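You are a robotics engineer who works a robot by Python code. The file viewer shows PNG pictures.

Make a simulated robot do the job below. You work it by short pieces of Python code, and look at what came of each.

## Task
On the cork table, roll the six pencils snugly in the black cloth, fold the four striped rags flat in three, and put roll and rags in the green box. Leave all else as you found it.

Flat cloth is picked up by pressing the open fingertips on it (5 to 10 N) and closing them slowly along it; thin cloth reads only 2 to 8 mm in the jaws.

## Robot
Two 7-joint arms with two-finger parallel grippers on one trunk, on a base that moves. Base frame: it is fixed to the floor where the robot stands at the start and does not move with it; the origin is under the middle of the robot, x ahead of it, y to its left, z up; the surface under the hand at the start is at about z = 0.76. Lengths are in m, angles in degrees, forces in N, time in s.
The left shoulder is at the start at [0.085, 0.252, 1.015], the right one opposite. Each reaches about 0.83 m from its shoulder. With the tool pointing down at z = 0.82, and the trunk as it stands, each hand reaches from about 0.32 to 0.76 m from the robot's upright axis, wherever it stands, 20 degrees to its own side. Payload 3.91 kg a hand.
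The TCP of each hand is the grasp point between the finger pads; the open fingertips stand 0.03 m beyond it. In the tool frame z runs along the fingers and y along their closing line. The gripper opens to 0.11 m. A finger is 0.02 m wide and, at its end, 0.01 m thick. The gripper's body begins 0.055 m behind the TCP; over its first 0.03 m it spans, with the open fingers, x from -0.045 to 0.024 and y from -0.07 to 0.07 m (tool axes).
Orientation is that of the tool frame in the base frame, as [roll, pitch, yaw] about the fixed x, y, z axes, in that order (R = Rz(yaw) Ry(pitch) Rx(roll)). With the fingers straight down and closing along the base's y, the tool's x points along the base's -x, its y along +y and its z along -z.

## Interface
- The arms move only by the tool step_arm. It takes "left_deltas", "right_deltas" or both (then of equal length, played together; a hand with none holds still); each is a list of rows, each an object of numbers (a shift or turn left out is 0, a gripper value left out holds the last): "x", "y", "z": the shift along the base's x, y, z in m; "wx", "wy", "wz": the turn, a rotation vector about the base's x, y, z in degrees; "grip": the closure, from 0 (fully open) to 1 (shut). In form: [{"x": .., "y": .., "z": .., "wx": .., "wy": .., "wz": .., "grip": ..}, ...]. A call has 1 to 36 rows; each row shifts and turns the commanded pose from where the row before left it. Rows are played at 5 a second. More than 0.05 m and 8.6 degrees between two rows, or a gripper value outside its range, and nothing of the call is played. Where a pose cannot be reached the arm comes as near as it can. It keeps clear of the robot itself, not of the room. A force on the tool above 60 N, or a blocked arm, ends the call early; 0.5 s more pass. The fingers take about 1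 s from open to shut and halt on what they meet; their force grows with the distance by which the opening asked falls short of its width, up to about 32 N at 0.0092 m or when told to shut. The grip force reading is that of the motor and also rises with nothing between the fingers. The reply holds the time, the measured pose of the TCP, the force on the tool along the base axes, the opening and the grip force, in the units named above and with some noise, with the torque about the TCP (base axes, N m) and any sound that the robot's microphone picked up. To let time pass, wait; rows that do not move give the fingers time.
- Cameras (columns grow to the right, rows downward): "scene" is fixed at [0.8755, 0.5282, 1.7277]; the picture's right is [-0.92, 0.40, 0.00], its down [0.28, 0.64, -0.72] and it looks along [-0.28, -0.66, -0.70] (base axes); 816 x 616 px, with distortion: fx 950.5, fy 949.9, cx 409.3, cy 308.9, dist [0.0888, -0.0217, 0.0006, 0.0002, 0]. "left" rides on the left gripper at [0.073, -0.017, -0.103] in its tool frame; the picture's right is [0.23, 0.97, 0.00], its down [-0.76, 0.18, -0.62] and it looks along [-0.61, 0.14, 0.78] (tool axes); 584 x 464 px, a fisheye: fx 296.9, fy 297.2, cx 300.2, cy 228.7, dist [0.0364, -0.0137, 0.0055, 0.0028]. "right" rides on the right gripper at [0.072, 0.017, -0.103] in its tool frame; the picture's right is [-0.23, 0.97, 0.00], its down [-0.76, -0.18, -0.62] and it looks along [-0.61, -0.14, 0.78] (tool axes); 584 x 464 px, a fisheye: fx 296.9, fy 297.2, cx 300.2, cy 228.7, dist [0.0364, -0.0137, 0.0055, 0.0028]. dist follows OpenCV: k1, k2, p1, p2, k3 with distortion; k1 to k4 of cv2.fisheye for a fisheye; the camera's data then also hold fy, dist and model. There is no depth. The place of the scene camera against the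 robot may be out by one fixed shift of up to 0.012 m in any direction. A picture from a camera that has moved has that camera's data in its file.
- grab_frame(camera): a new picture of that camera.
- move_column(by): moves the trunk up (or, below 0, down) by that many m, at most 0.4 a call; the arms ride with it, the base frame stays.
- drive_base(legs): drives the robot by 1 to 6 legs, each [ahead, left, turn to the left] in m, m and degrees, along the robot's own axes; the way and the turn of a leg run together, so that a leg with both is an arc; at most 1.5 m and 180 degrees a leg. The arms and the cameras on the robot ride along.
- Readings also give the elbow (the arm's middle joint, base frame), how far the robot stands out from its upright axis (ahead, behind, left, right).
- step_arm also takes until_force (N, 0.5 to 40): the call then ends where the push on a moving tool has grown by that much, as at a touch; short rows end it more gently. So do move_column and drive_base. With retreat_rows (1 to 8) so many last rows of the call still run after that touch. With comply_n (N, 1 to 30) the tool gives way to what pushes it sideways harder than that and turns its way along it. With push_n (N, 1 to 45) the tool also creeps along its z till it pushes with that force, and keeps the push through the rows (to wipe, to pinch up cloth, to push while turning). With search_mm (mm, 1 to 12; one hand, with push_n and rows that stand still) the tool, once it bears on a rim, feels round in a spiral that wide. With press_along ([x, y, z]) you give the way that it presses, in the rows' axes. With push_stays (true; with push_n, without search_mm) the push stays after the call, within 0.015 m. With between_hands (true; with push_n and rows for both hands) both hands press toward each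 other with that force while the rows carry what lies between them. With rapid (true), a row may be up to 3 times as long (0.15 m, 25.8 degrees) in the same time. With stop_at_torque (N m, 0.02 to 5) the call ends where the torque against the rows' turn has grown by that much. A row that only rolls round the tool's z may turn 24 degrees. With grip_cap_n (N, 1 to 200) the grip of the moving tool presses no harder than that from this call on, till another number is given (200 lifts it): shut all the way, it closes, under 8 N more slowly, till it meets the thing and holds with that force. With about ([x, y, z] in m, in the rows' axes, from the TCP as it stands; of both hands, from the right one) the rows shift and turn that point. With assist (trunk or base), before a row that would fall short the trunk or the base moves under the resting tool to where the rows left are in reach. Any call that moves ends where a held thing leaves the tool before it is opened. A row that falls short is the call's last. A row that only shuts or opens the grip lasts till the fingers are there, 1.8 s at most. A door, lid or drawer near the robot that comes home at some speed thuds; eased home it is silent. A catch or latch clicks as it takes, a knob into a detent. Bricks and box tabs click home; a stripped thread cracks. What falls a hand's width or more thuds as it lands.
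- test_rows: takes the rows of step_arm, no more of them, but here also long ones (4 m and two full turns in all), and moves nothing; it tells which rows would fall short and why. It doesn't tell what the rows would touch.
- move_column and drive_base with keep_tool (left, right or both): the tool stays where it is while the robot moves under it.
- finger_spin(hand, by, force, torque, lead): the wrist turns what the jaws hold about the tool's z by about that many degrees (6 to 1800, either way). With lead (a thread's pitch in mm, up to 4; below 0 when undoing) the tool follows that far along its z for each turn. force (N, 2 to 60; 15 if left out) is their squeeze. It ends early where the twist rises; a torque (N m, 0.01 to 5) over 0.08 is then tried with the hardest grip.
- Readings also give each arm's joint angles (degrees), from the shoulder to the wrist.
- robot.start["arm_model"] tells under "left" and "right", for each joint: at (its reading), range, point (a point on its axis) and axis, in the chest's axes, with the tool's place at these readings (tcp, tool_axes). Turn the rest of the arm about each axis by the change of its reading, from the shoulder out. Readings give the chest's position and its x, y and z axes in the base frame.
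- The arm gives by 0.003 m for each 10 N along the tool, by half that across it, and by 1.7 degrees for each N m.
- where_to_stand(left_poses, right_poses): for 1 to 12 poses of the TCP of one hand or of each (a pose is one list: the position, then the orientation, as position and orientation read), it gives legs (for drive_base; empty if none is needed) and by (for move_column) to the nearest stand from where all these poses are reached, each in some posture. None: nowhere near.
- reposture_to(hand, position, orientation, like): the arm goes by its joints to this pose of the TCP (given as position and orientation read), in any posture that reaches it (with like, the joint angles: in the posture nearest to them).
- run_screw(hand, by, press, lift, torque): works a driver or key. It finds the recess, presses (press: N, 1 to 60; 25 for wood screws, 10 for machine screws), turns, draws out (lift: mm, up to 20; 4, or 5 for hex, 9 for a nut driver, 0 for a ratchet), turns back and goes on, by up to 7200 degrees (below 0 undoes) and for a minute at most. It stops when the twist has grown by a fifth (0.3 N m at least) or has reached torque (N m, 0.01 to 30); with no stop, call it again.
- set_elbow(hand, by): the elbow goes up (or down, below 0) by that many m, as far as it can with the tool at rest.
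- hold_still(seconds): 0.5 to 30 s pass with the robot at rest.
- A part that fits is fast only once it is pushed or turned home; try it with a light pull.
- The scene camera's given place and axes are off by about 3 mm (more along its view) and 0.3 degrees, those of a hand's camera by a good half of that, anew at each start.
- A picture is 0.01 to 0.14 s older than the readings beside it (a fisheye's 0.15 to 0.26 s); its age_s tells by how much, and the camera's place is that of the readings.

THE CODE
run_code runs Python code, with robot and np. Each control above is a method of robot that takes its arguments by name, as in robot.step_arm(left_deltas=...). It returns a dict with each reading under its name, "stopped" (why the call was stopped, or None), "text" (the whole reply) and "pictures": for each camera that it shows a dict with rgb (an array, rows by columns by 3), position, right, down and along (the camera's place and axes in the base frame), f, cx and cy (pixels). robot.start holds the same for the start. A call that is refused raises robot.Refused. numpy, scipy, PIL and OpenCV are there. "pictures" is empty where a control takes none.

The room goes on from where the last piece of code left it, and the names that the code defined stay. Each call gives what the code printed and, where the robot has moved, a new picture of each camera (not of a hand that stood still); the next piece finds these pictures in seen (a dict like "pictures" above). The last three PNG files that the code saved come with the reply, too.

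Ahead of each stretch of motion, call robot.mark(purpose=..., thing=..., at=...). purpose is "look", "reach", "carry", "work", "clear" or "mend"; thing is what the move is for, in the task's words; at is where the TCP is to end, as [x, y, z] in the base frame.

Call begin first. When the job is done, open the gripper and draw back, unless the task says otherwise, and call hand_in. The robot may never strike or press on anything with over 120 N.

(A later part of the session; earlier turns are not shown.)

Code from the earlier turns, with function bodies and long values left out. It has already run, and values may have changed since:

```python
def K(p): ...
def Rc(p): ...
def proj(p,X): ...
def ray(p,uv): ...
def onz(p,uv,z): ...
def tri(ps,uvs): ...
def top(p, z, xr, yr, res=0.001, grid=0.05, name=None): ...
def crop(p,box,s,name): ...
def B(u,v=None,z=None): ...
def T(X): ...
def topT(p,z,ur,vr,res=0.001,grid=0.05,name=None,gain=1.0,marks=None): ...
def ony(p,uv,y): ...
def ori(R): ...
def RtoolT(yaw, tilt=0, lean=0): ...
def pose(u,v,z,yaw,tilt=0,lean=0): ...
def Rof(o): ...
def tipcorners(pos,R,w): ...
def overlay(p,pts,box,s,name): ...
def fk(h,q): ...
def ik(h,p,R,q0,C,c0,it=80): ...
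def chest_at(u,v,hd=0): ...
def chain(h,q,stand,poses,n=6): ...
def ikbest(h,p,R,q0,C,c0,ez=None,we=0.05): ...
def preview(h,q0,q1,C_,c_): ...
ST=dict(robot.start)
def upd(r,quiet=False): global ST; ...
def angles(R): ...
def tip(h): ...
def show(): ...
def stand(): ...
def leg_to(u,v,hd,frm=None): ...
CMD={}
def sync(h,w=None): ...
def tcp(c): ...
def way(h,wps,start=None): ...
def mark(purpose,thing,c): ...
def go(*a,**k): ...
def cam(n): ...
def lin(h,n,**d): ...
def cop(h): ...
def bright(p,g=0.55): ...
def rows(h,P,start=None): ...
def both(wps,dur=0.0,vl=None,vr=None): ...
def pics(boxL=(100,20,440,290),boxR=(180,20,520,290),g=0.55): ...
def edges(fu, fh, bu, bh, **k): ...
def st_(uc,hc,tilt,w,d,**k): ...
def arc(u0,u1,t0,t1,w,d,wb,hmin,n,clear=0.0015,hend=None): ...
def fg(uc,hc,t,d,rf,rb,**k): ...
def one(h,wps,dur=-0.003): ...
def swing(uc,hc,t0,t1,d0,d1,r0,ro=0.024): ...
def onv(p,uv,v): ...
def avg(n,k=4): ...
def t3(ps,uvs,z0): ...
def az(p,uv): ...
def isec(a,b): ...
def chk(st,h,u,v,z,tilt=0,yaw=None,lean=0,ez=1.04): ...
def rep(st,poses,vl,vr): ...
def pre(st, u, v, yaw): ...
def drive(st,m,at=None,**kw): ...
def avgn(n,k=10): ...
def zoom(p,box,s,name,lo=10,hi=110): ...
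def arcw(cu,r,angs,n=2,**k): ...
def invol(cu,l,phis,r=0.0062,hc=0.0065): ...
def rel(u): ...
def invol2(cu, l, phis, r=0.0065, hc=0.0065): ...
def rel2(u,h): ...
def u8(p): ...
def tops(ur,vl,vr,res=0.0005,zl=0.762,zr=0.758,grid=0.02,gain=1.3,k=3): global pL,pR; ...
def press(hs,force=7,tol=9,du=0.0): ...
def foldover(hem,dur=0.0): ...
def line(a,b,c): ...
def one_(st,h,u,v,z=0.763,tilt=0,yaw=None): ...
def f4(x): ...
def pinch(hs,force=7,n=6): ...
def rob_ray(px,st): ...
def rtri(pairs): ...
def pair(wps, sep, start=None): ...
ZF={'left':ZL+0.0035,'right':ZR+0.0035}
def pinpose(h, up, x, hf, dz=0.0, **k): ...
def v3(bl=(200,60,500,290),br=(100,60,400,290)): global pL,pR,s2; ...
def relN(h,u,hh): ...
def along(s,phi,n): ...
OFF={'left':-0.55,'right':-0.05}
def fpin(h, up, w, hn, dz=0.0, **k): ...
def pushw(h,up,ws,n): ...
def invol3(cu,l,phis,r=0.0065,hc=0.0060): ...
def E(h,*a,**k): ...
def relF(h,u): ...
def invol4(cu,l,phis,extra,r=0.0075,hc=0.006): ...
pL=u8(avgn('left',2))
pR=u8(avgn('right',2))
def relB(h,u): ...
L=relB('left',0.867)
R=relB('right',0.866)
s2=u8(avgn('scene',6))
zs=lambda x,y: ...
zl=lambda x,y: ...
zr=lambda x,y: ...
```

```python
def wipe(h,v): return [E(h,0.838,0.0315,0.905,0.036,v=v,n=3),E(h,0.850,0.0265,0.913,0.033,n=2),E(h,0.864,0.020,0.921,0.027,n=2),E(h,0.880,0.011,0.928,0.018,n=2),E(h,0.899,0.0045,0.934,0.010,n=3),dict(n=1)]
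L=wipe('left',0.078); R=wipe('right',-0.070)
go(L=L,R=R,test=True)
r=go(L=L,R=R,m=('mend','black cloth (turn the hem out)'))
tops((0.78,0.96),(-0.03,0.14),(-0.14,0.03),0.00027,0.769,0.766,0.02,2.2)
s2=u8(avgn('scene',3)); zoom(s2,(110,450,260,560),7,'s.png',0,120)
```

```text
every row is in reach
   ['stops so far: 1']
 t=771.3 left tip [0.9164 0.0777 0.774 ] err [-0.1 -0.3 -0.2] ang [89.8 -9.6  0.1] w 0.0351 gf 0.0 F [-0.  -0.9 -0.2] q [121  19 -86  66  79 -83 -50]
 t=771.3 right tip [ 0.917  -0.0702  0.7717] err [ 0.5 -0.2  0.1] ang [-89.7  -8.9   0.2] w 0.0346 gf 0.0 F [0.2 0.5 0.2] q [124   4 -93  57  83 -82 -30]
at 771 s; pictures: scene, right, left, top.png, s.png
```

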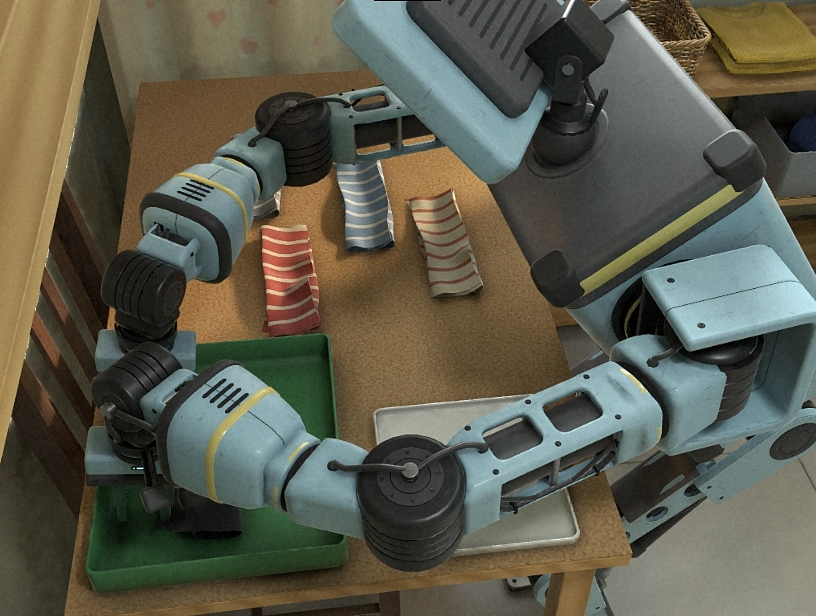

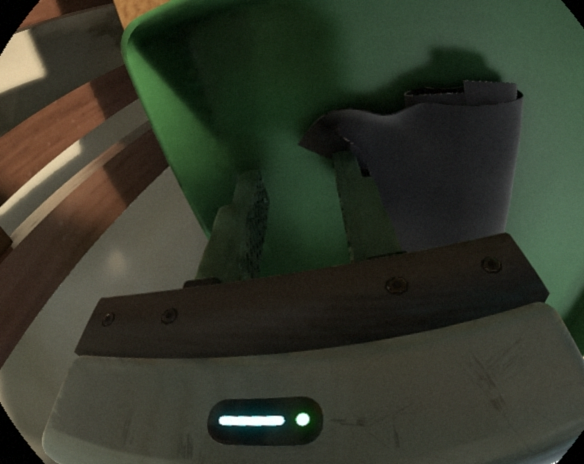

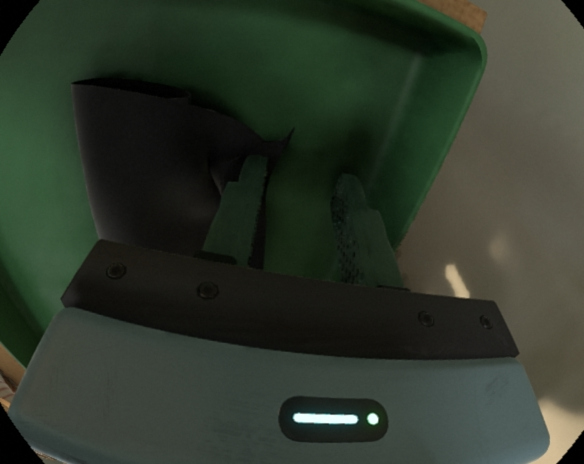

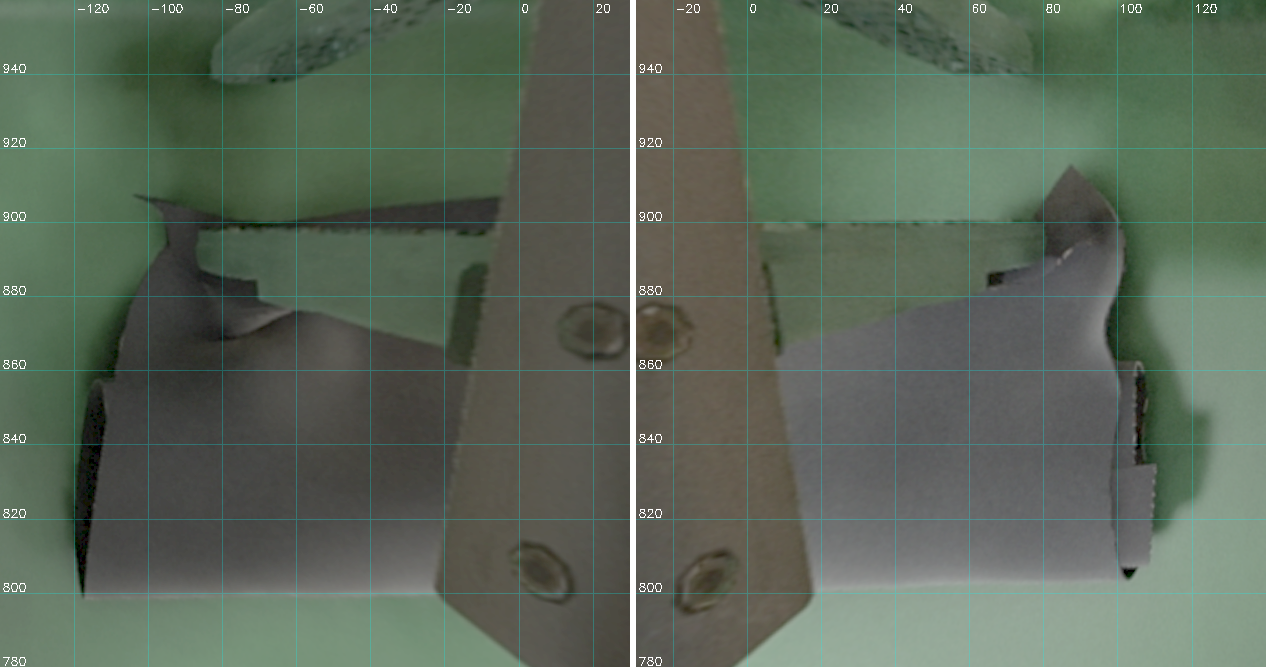

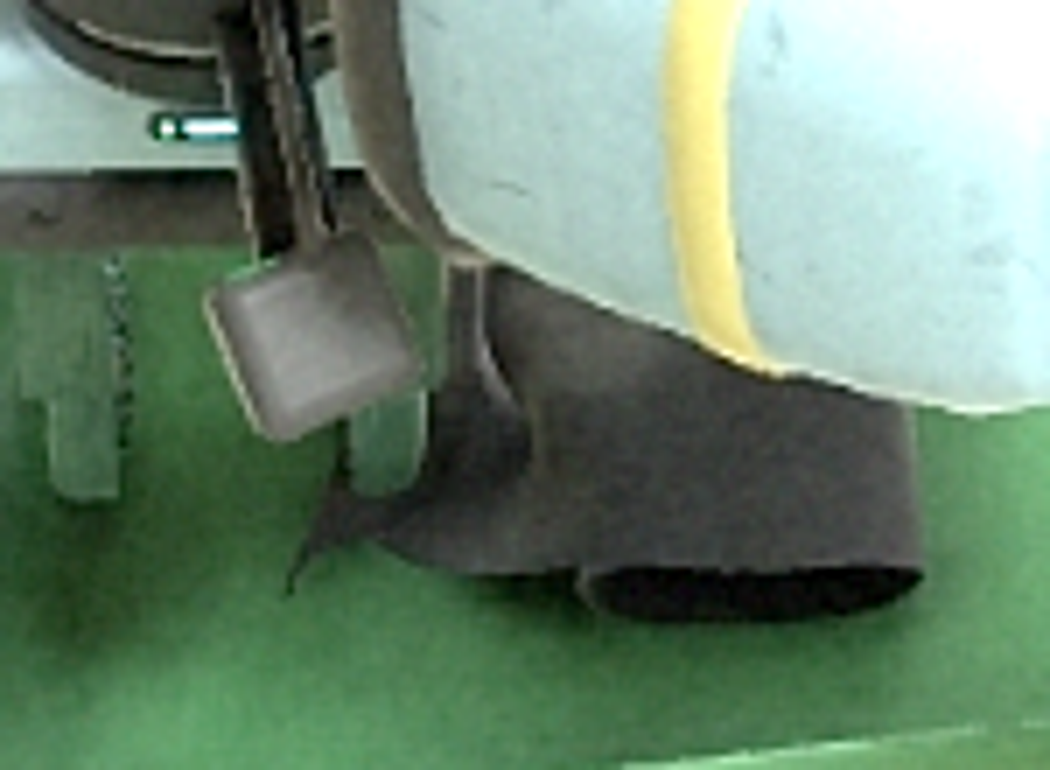

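```python
def wipe2(h): return [E(h,0.901,0.0012,0.934,0.007,n=2),E(h,0.917,0.0012,0.936,0.005,n=4),dict(n=1),E(h,0.917,0.022,0.940,0.024,n=3),E(h,0.870,0.040,0.915,0.041,n=4),dict(n=1)]
L=wipe2('left'); R=wipe2('right')
r=go(L=L[:3],R=R[:3],m=('mend','black cloth (turn the hem out)'))
r=go(L=L[3:],R=R[3:])
tops((0.78,0.96),(-0.03,0.14),(-0.14,0.03),0.00027,0.769,0.766,0.02,2.2)
s2=u8(avgn('scene',3)); zoom(s2,(110,450,260,560),7,'s.png',0,120)
```

```text
['stops so far: 1']
 t=773.3 left tip [0.926  0.0788 0.7716] err [-0.5  0.8  1.5] ang [ 89.8 -11.6   0.4] w 0.0195 gf 0.1 F [-0.6 -0.9  4.1] q [120  19 -86  65  77 -81 -50]
 t=773.3 right tip [ 0.9263 -0.0705  0.7682] err [-0.2 -0.5  0.8] ang [-89.7 -11.7   0.2] w 0.0185 gf 0.0 F [0.5 0.4 1.7] q [124   4 -95  57  82 -79 -29]
   ['stops so far: 1']
 t=775.1 left tip [0.8922 0.0788 0.8076] err [-0.3  0.8  0.1] ang [90.  -2.   0.3] w 0.0447 gf 0.1 F [ 0.3 -1.1 -0.3] q [124  18 -85  64  86 -92 -51]
 t=775.1 right tip [ 0.8924 -0.0707  0.805 ] err [-0.1 -0.7  0.2] ang [-89.9  -1.5   0.1] w 0.0455 gf 0.1 F [0.3 0.4 0.1] q [126   4 -90  56  90 -90 -31]
at 775 s; pictures: scene, right, left, top.png, s.png
```

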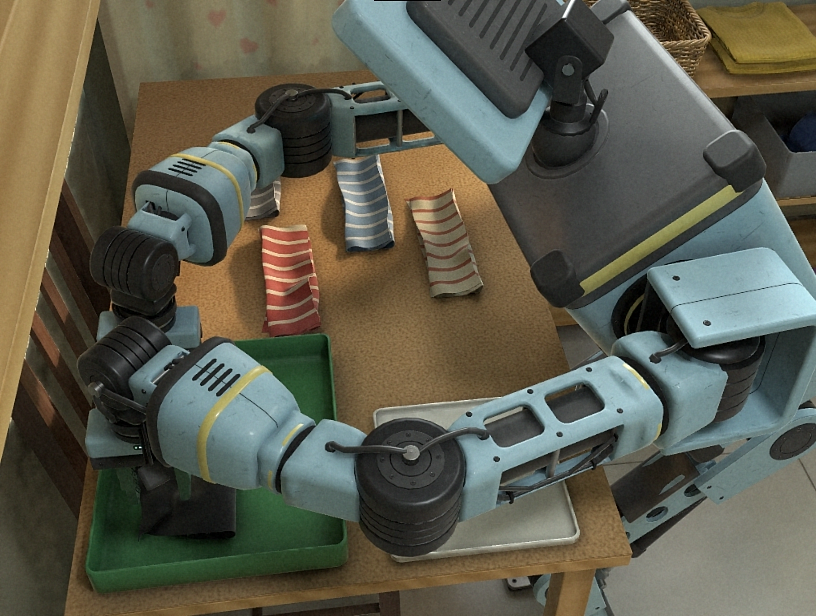

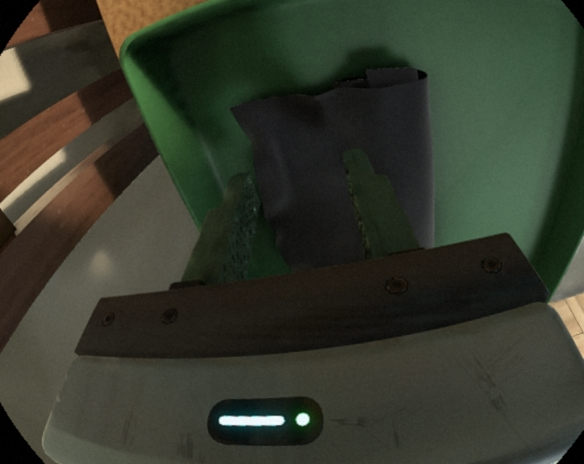

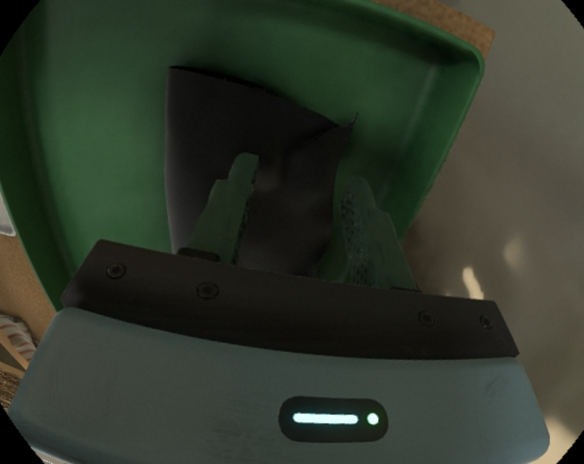

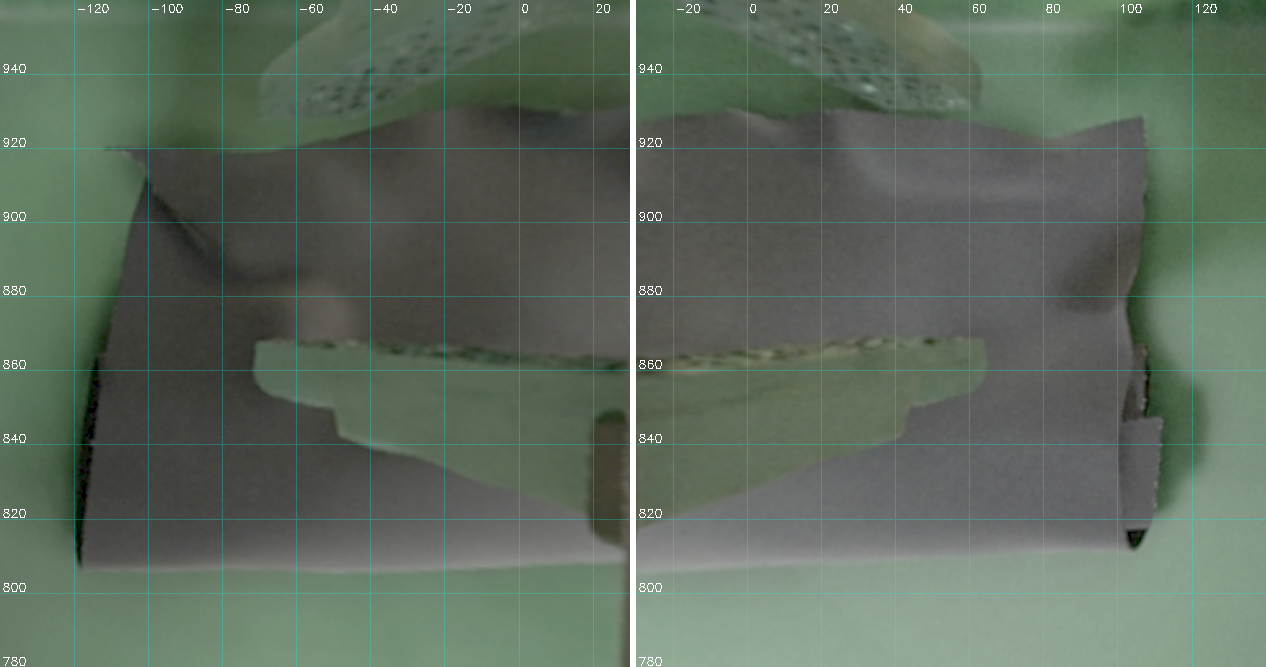

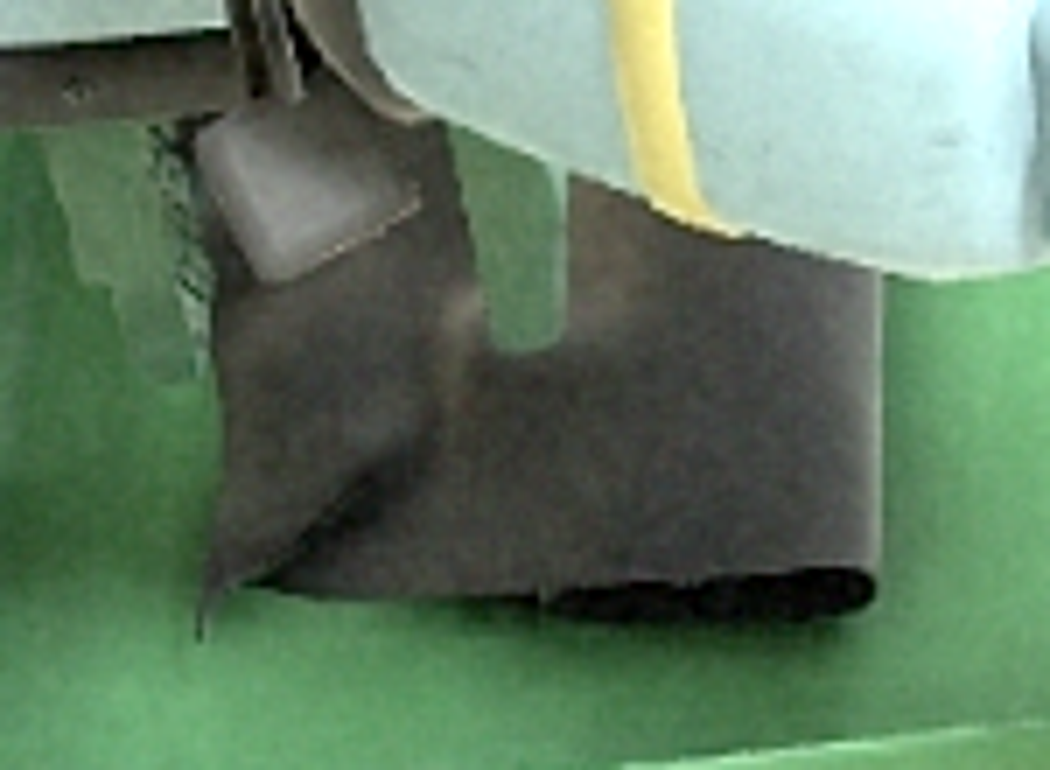

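```python
def S(h,u,hh,**k):
    d=dict(u=u,z=ZF[h]+hh,**k)
    if 'tilt' in d: d['tilt']+=OFF[h]
    return d
L=[S('left',0.848,0.040,v=0.068,tilt=0,w=0.070,n=4),S('left',0.8365,0.026,n=2),S('left',0.8365,0.0032,n=5),dict(n=1)]
R=[S('right',0.850,0.040,v=-0.053,tilt=0,w=0.070,n=4),S('right',0.8385,0.026,n=2),S('right',0.8385,0.0032,n=5),dict(n=1)]
r=go(L=L,R=R,m=('reach','roll of pencils'))
tops((0.78,0.96),(-0.03,0.14),(-0.14,0.03),0.00027,0.774,0.771,0.02,2.2)
s2=u8(avgn('scene',3)); zoom(s2,(110,450,260,560),7,'s.png',0,120)
```

```text
['stops so far: 1']
 t=777.7 left tip [0.8363 0.0681 0.7698] err [-0.2  0.1 -0.4] ang [90.  -0.6 -0. ] w 0.0684 gf 0.0 F [ 0.  -1.1 -0.2] q [121  25 -87  81  86 -90 -40]
 t=777.7 right tip [ 0.8382 -0.0531  0.7675] err [-0.3 -0.1  0. ] ang [-89.8  -0.1   0.4] w 0.0684 gf 0.0 F [0.3 0.8 0.3] q [123   6 -92  69  89 -87 -20]
at 778 s; pictures: scene, right, left, top.png, s.png
```

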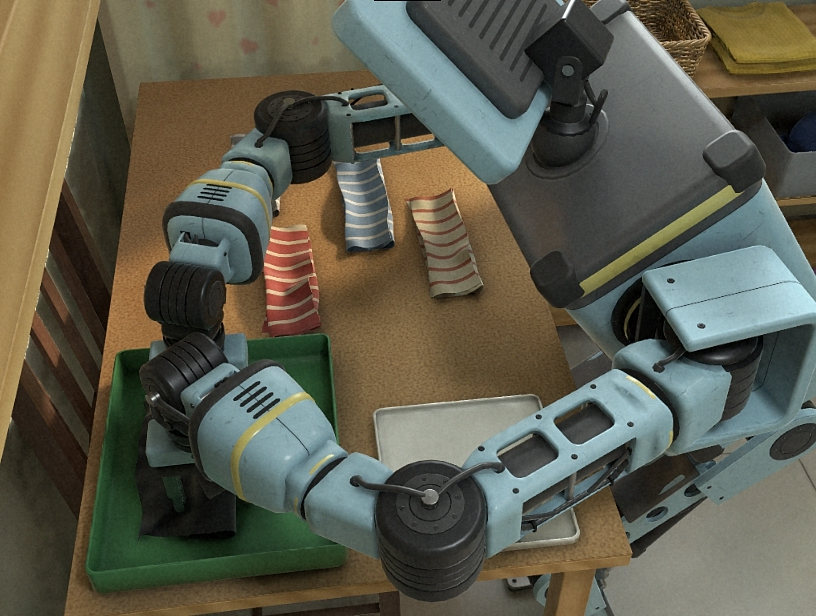

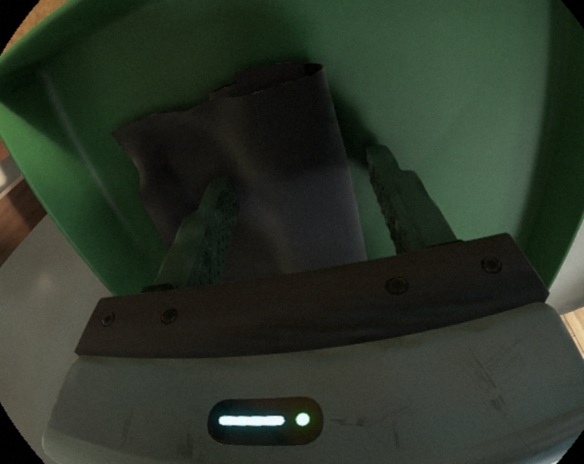

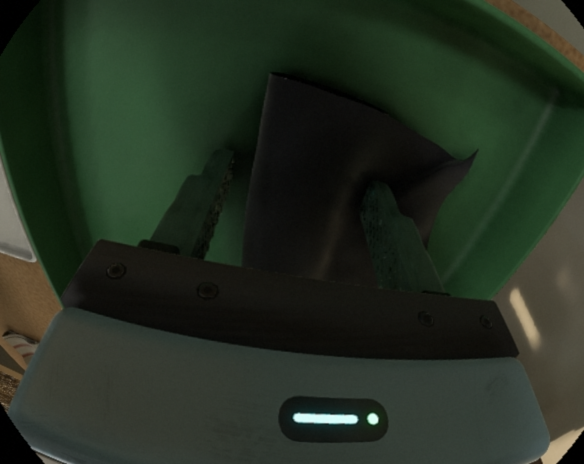

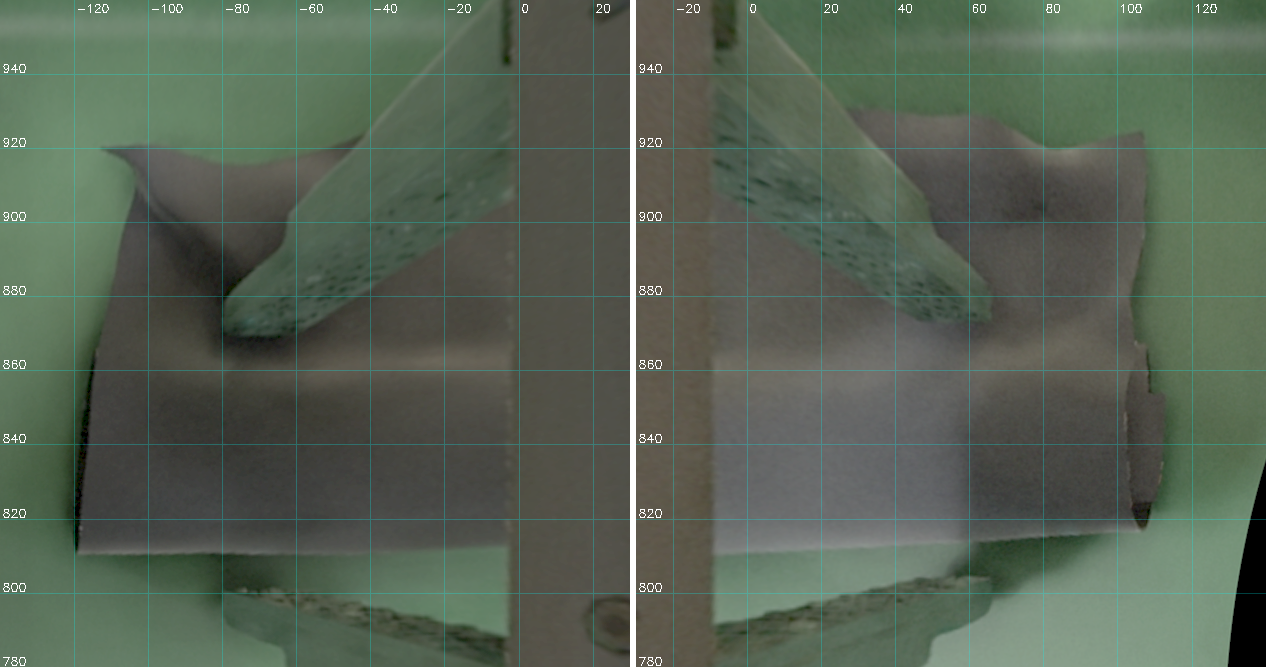

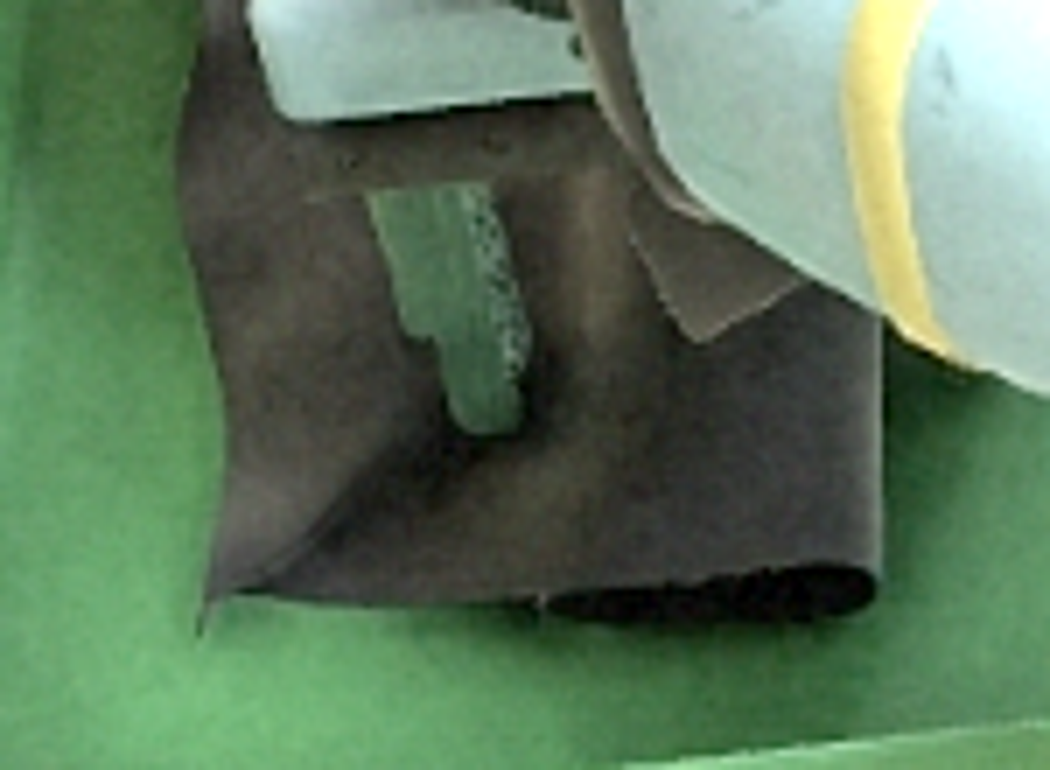

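```python
r=go(L=[dict(w=0.0,du=0.002,n=1),dict(n=3)],R=[dict(w=0.0,du=0.002,n=1),dict(n=3)],grip_cap_n=2.5,m=('work','roll the pencils in the black cloth'))
tops((0.78,0.96),(-0.03,0.14),(-0.14,0.03),0.00027,0.774,0.771,0.02,2.2)
s2=u8(avgn('scene',3)); zoom(s2,(110,450,260,560),7,'s.png',0,120)
```

```text
['stops so far: 1']
 t=779.1 left tip [0.8387 0.0684 0.7699] err [ 0.2  0.4 -0.3] ang [90.  -0.6 -0. ] w 0.0504 gf 0.4 F [ 0.3 -1.   0. ] q [121  25 -87  80  86 -90 -41]
 t=779.1 right tip [ 0.8404 -0.0529  0.7672] err [-0.1  0.1 -0.3] ang [-89.8  -0.1   0.4] w 0.0504 gf 0.2 F [-0.1  0.3  0.1] q [123   6 -92  68  89 -87 -21]
at 780 s; pictures: scene, right, left, top.png, s.png
```

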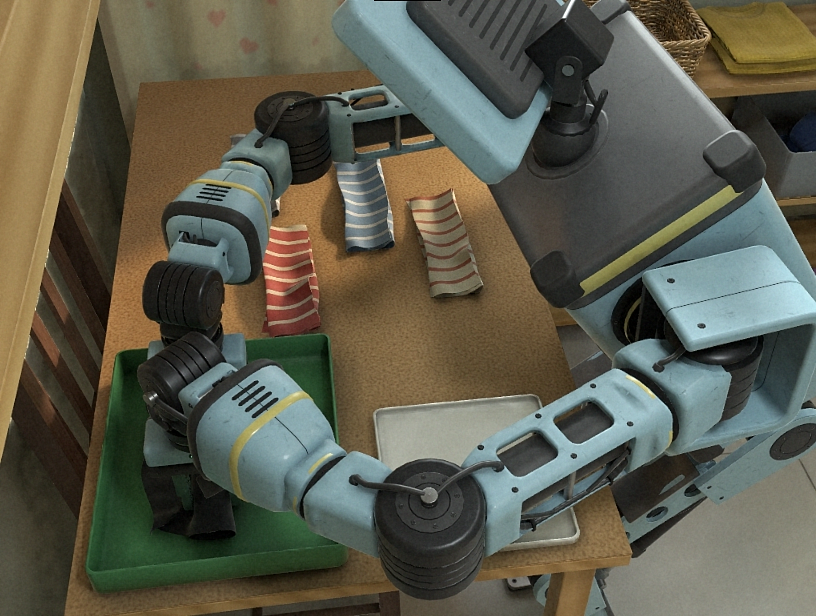

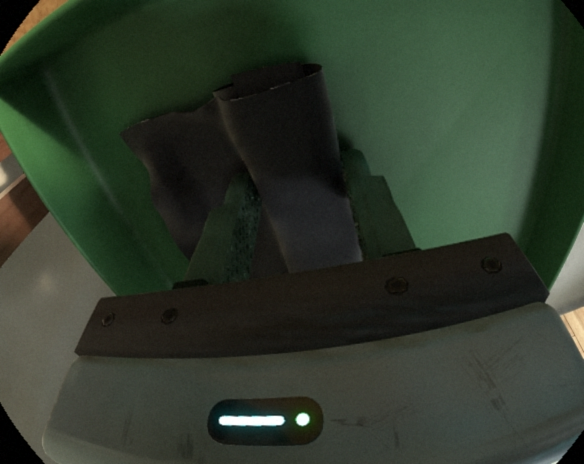

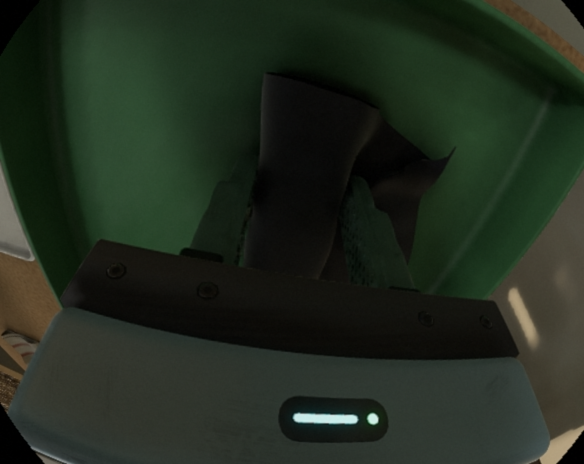

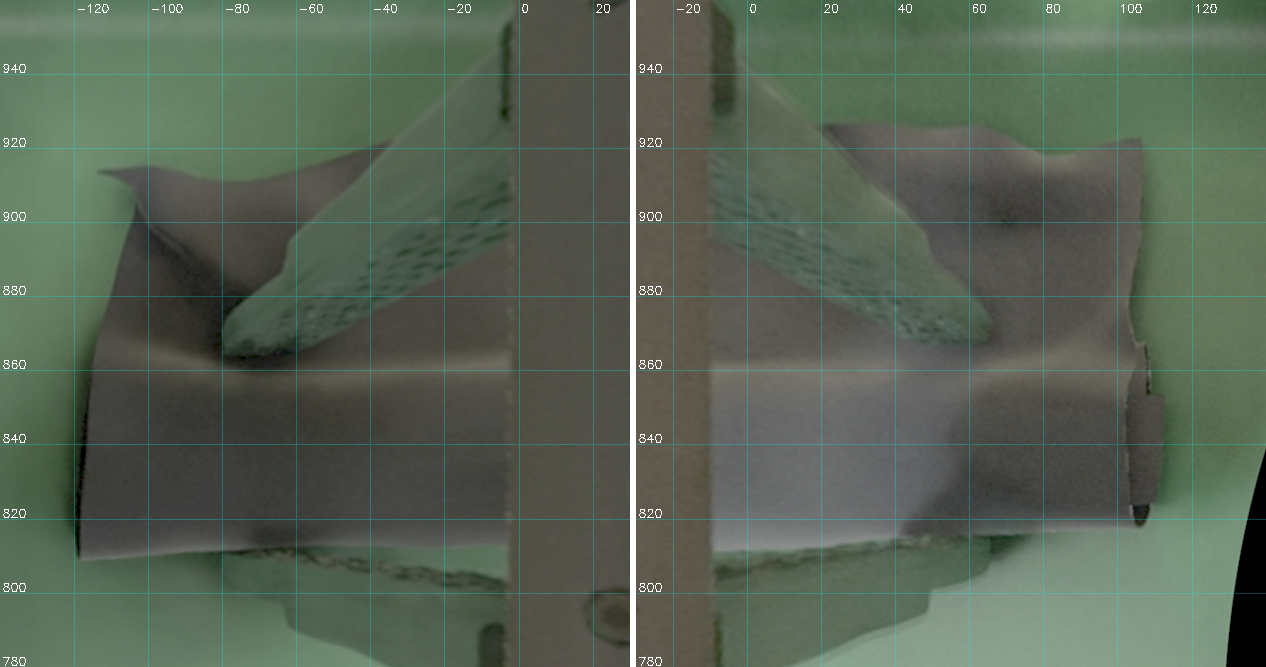

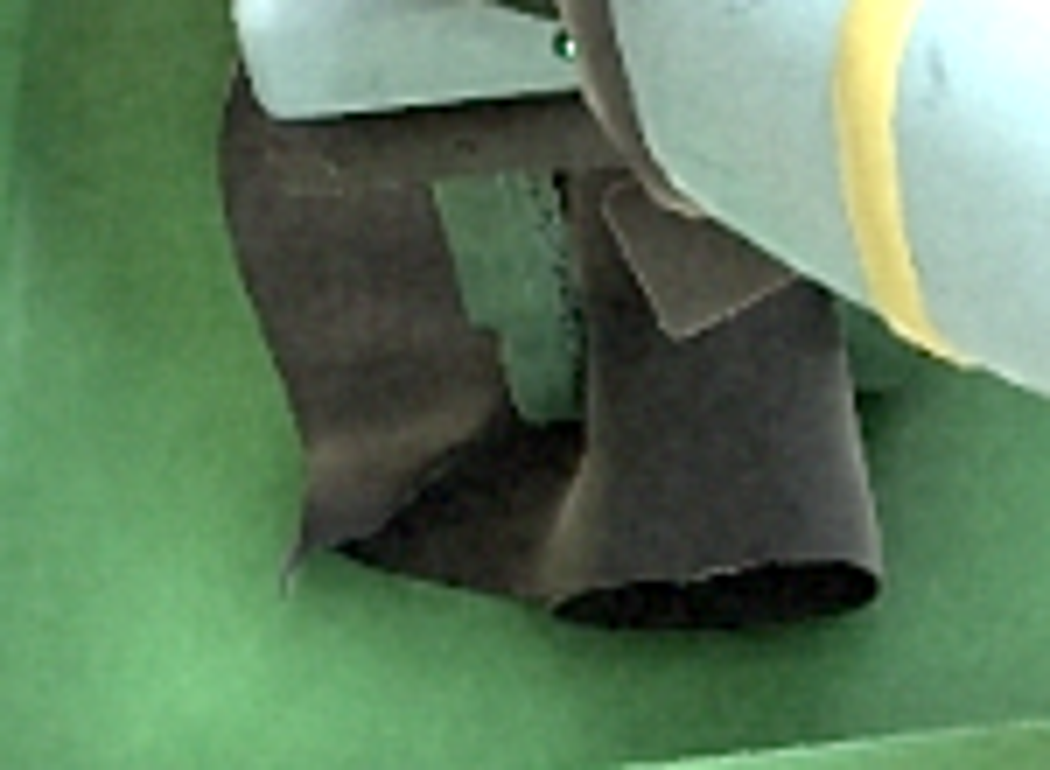

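```python
r=robot.hold_still(seconds=0.5); upd(r,quiet=True)
print([(h,ST[h+'_gripper_width'],ST[h+'_grip_force']) for h in CMD],ST['t'])
tops((0.78,0.96),(-0.03,0.14),(-0.14,0.03),0.00027,0.780,0.777,0.02,2.2)
s2=u8(avgn('scene',3)); zoom(s2,(130,450,260,560),8,'s.png',0,120)
```

```text
[('left', 0.0338, 2.8), ('right', 0.0333, 2.7)] 781.8
at 782 s; pictures: scene, right, left, top.png, s.png
```

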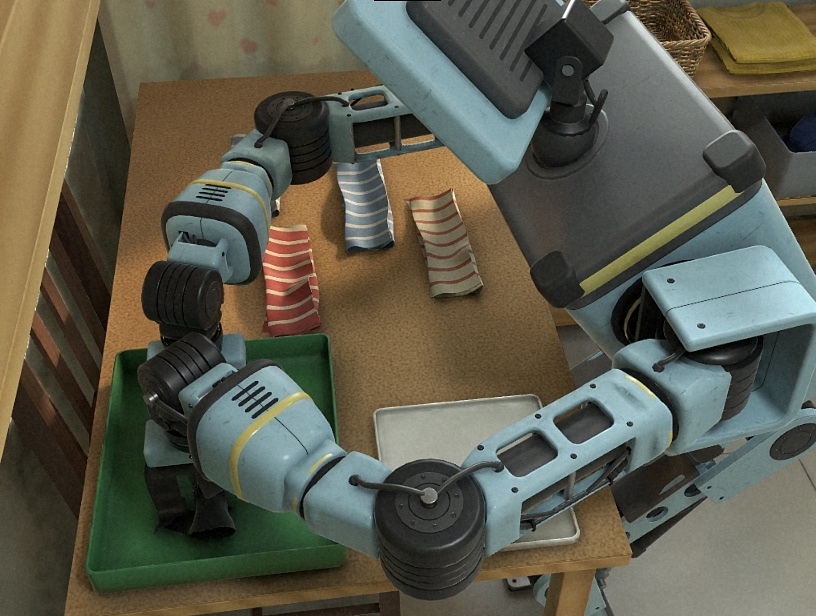

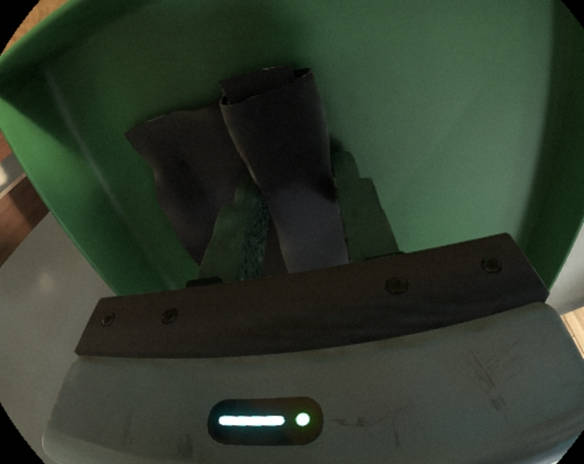

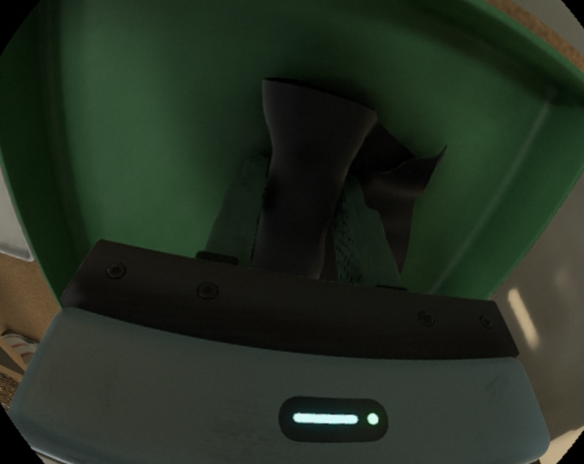

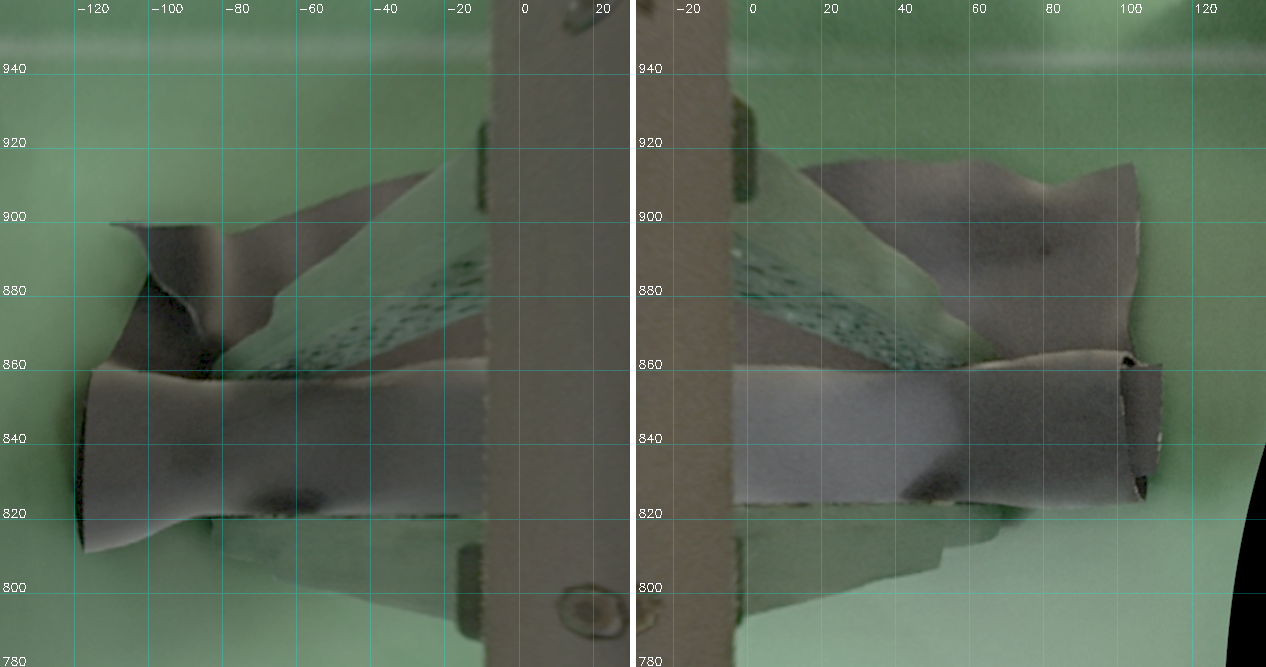

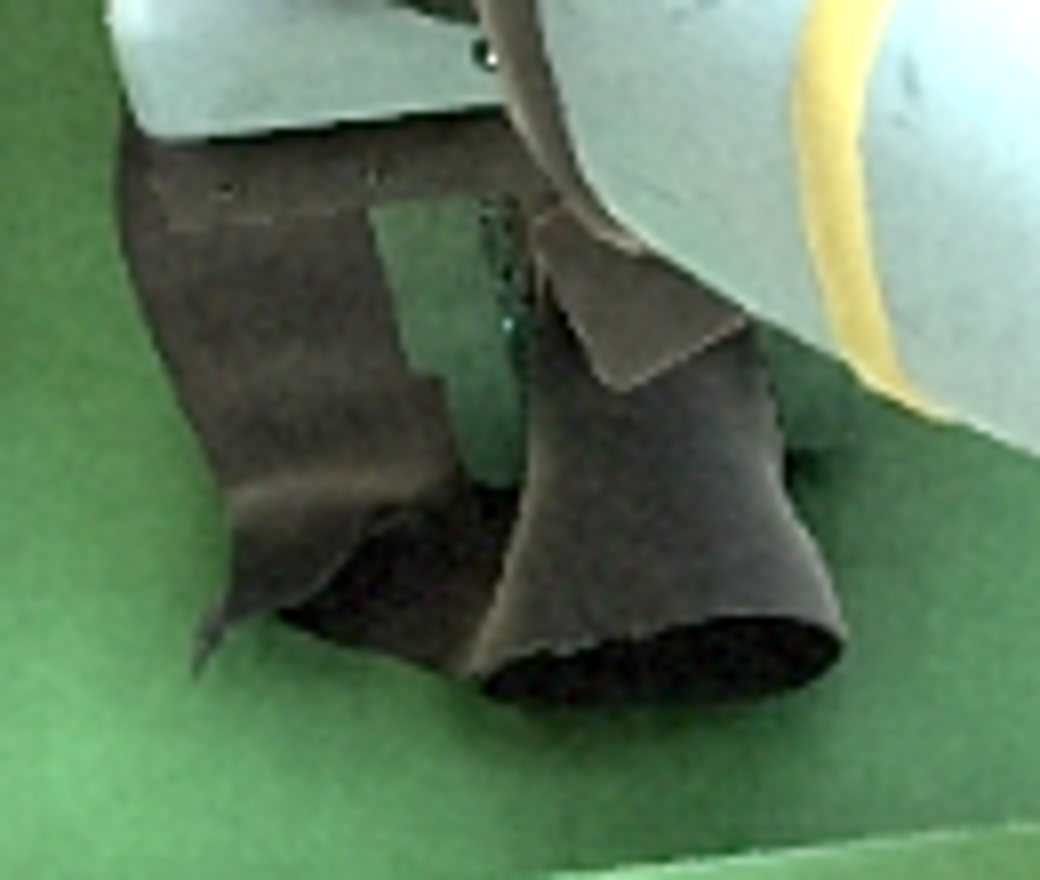

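```python
L=[S('left',0.841,0.022,tilt=3,n=3),S('left',0.846,0.052,tilt=9,n=4),dict(n=2)]
R=[S('right',0.8425,0.022,tilt=3,n=3),S('right',0.8465,0.052,tilt=9,n=4),dict(n=2)]
r=go(L=L,R=R,m=('work','roll the pencils in the black cloth'))
pL=u8(avgn('left',2)); zoom(pL,(200,50,460,290),3,'l.png',0,110)
pR=u8(avgn('right',2)); zoom(pR,(150,50,410,290),3,'r.png',0,120)
s2=u8(avgn('scene',3)); zoom(s2,(130,440,260,550),8,'s.png',0,120)
```

```text
['stops so far: 1']
 t=784.3 left tip [0.846  0.0684 0.8187] err [-0.   0.4 -0.3] ang [90.1  8.4  0.3] w 0.0299 gf 4.6 F [ 1.2 -0.9 -0.6] q [ 125   18  -85   66   93 -101  -48]
 t=784.3 right tip [ 0.8466 -0.0525  0.8169] err [0.1 0.5 0.6] ang [-89.7   8.8   0.4] w 0.0302 gf 2.9 F [-0.6  0.7 -0.4] q [126   1 -88  54  98 -96 -30]
at 784 s; pictures: scene, right, left, l.png, r.png, s.png
```

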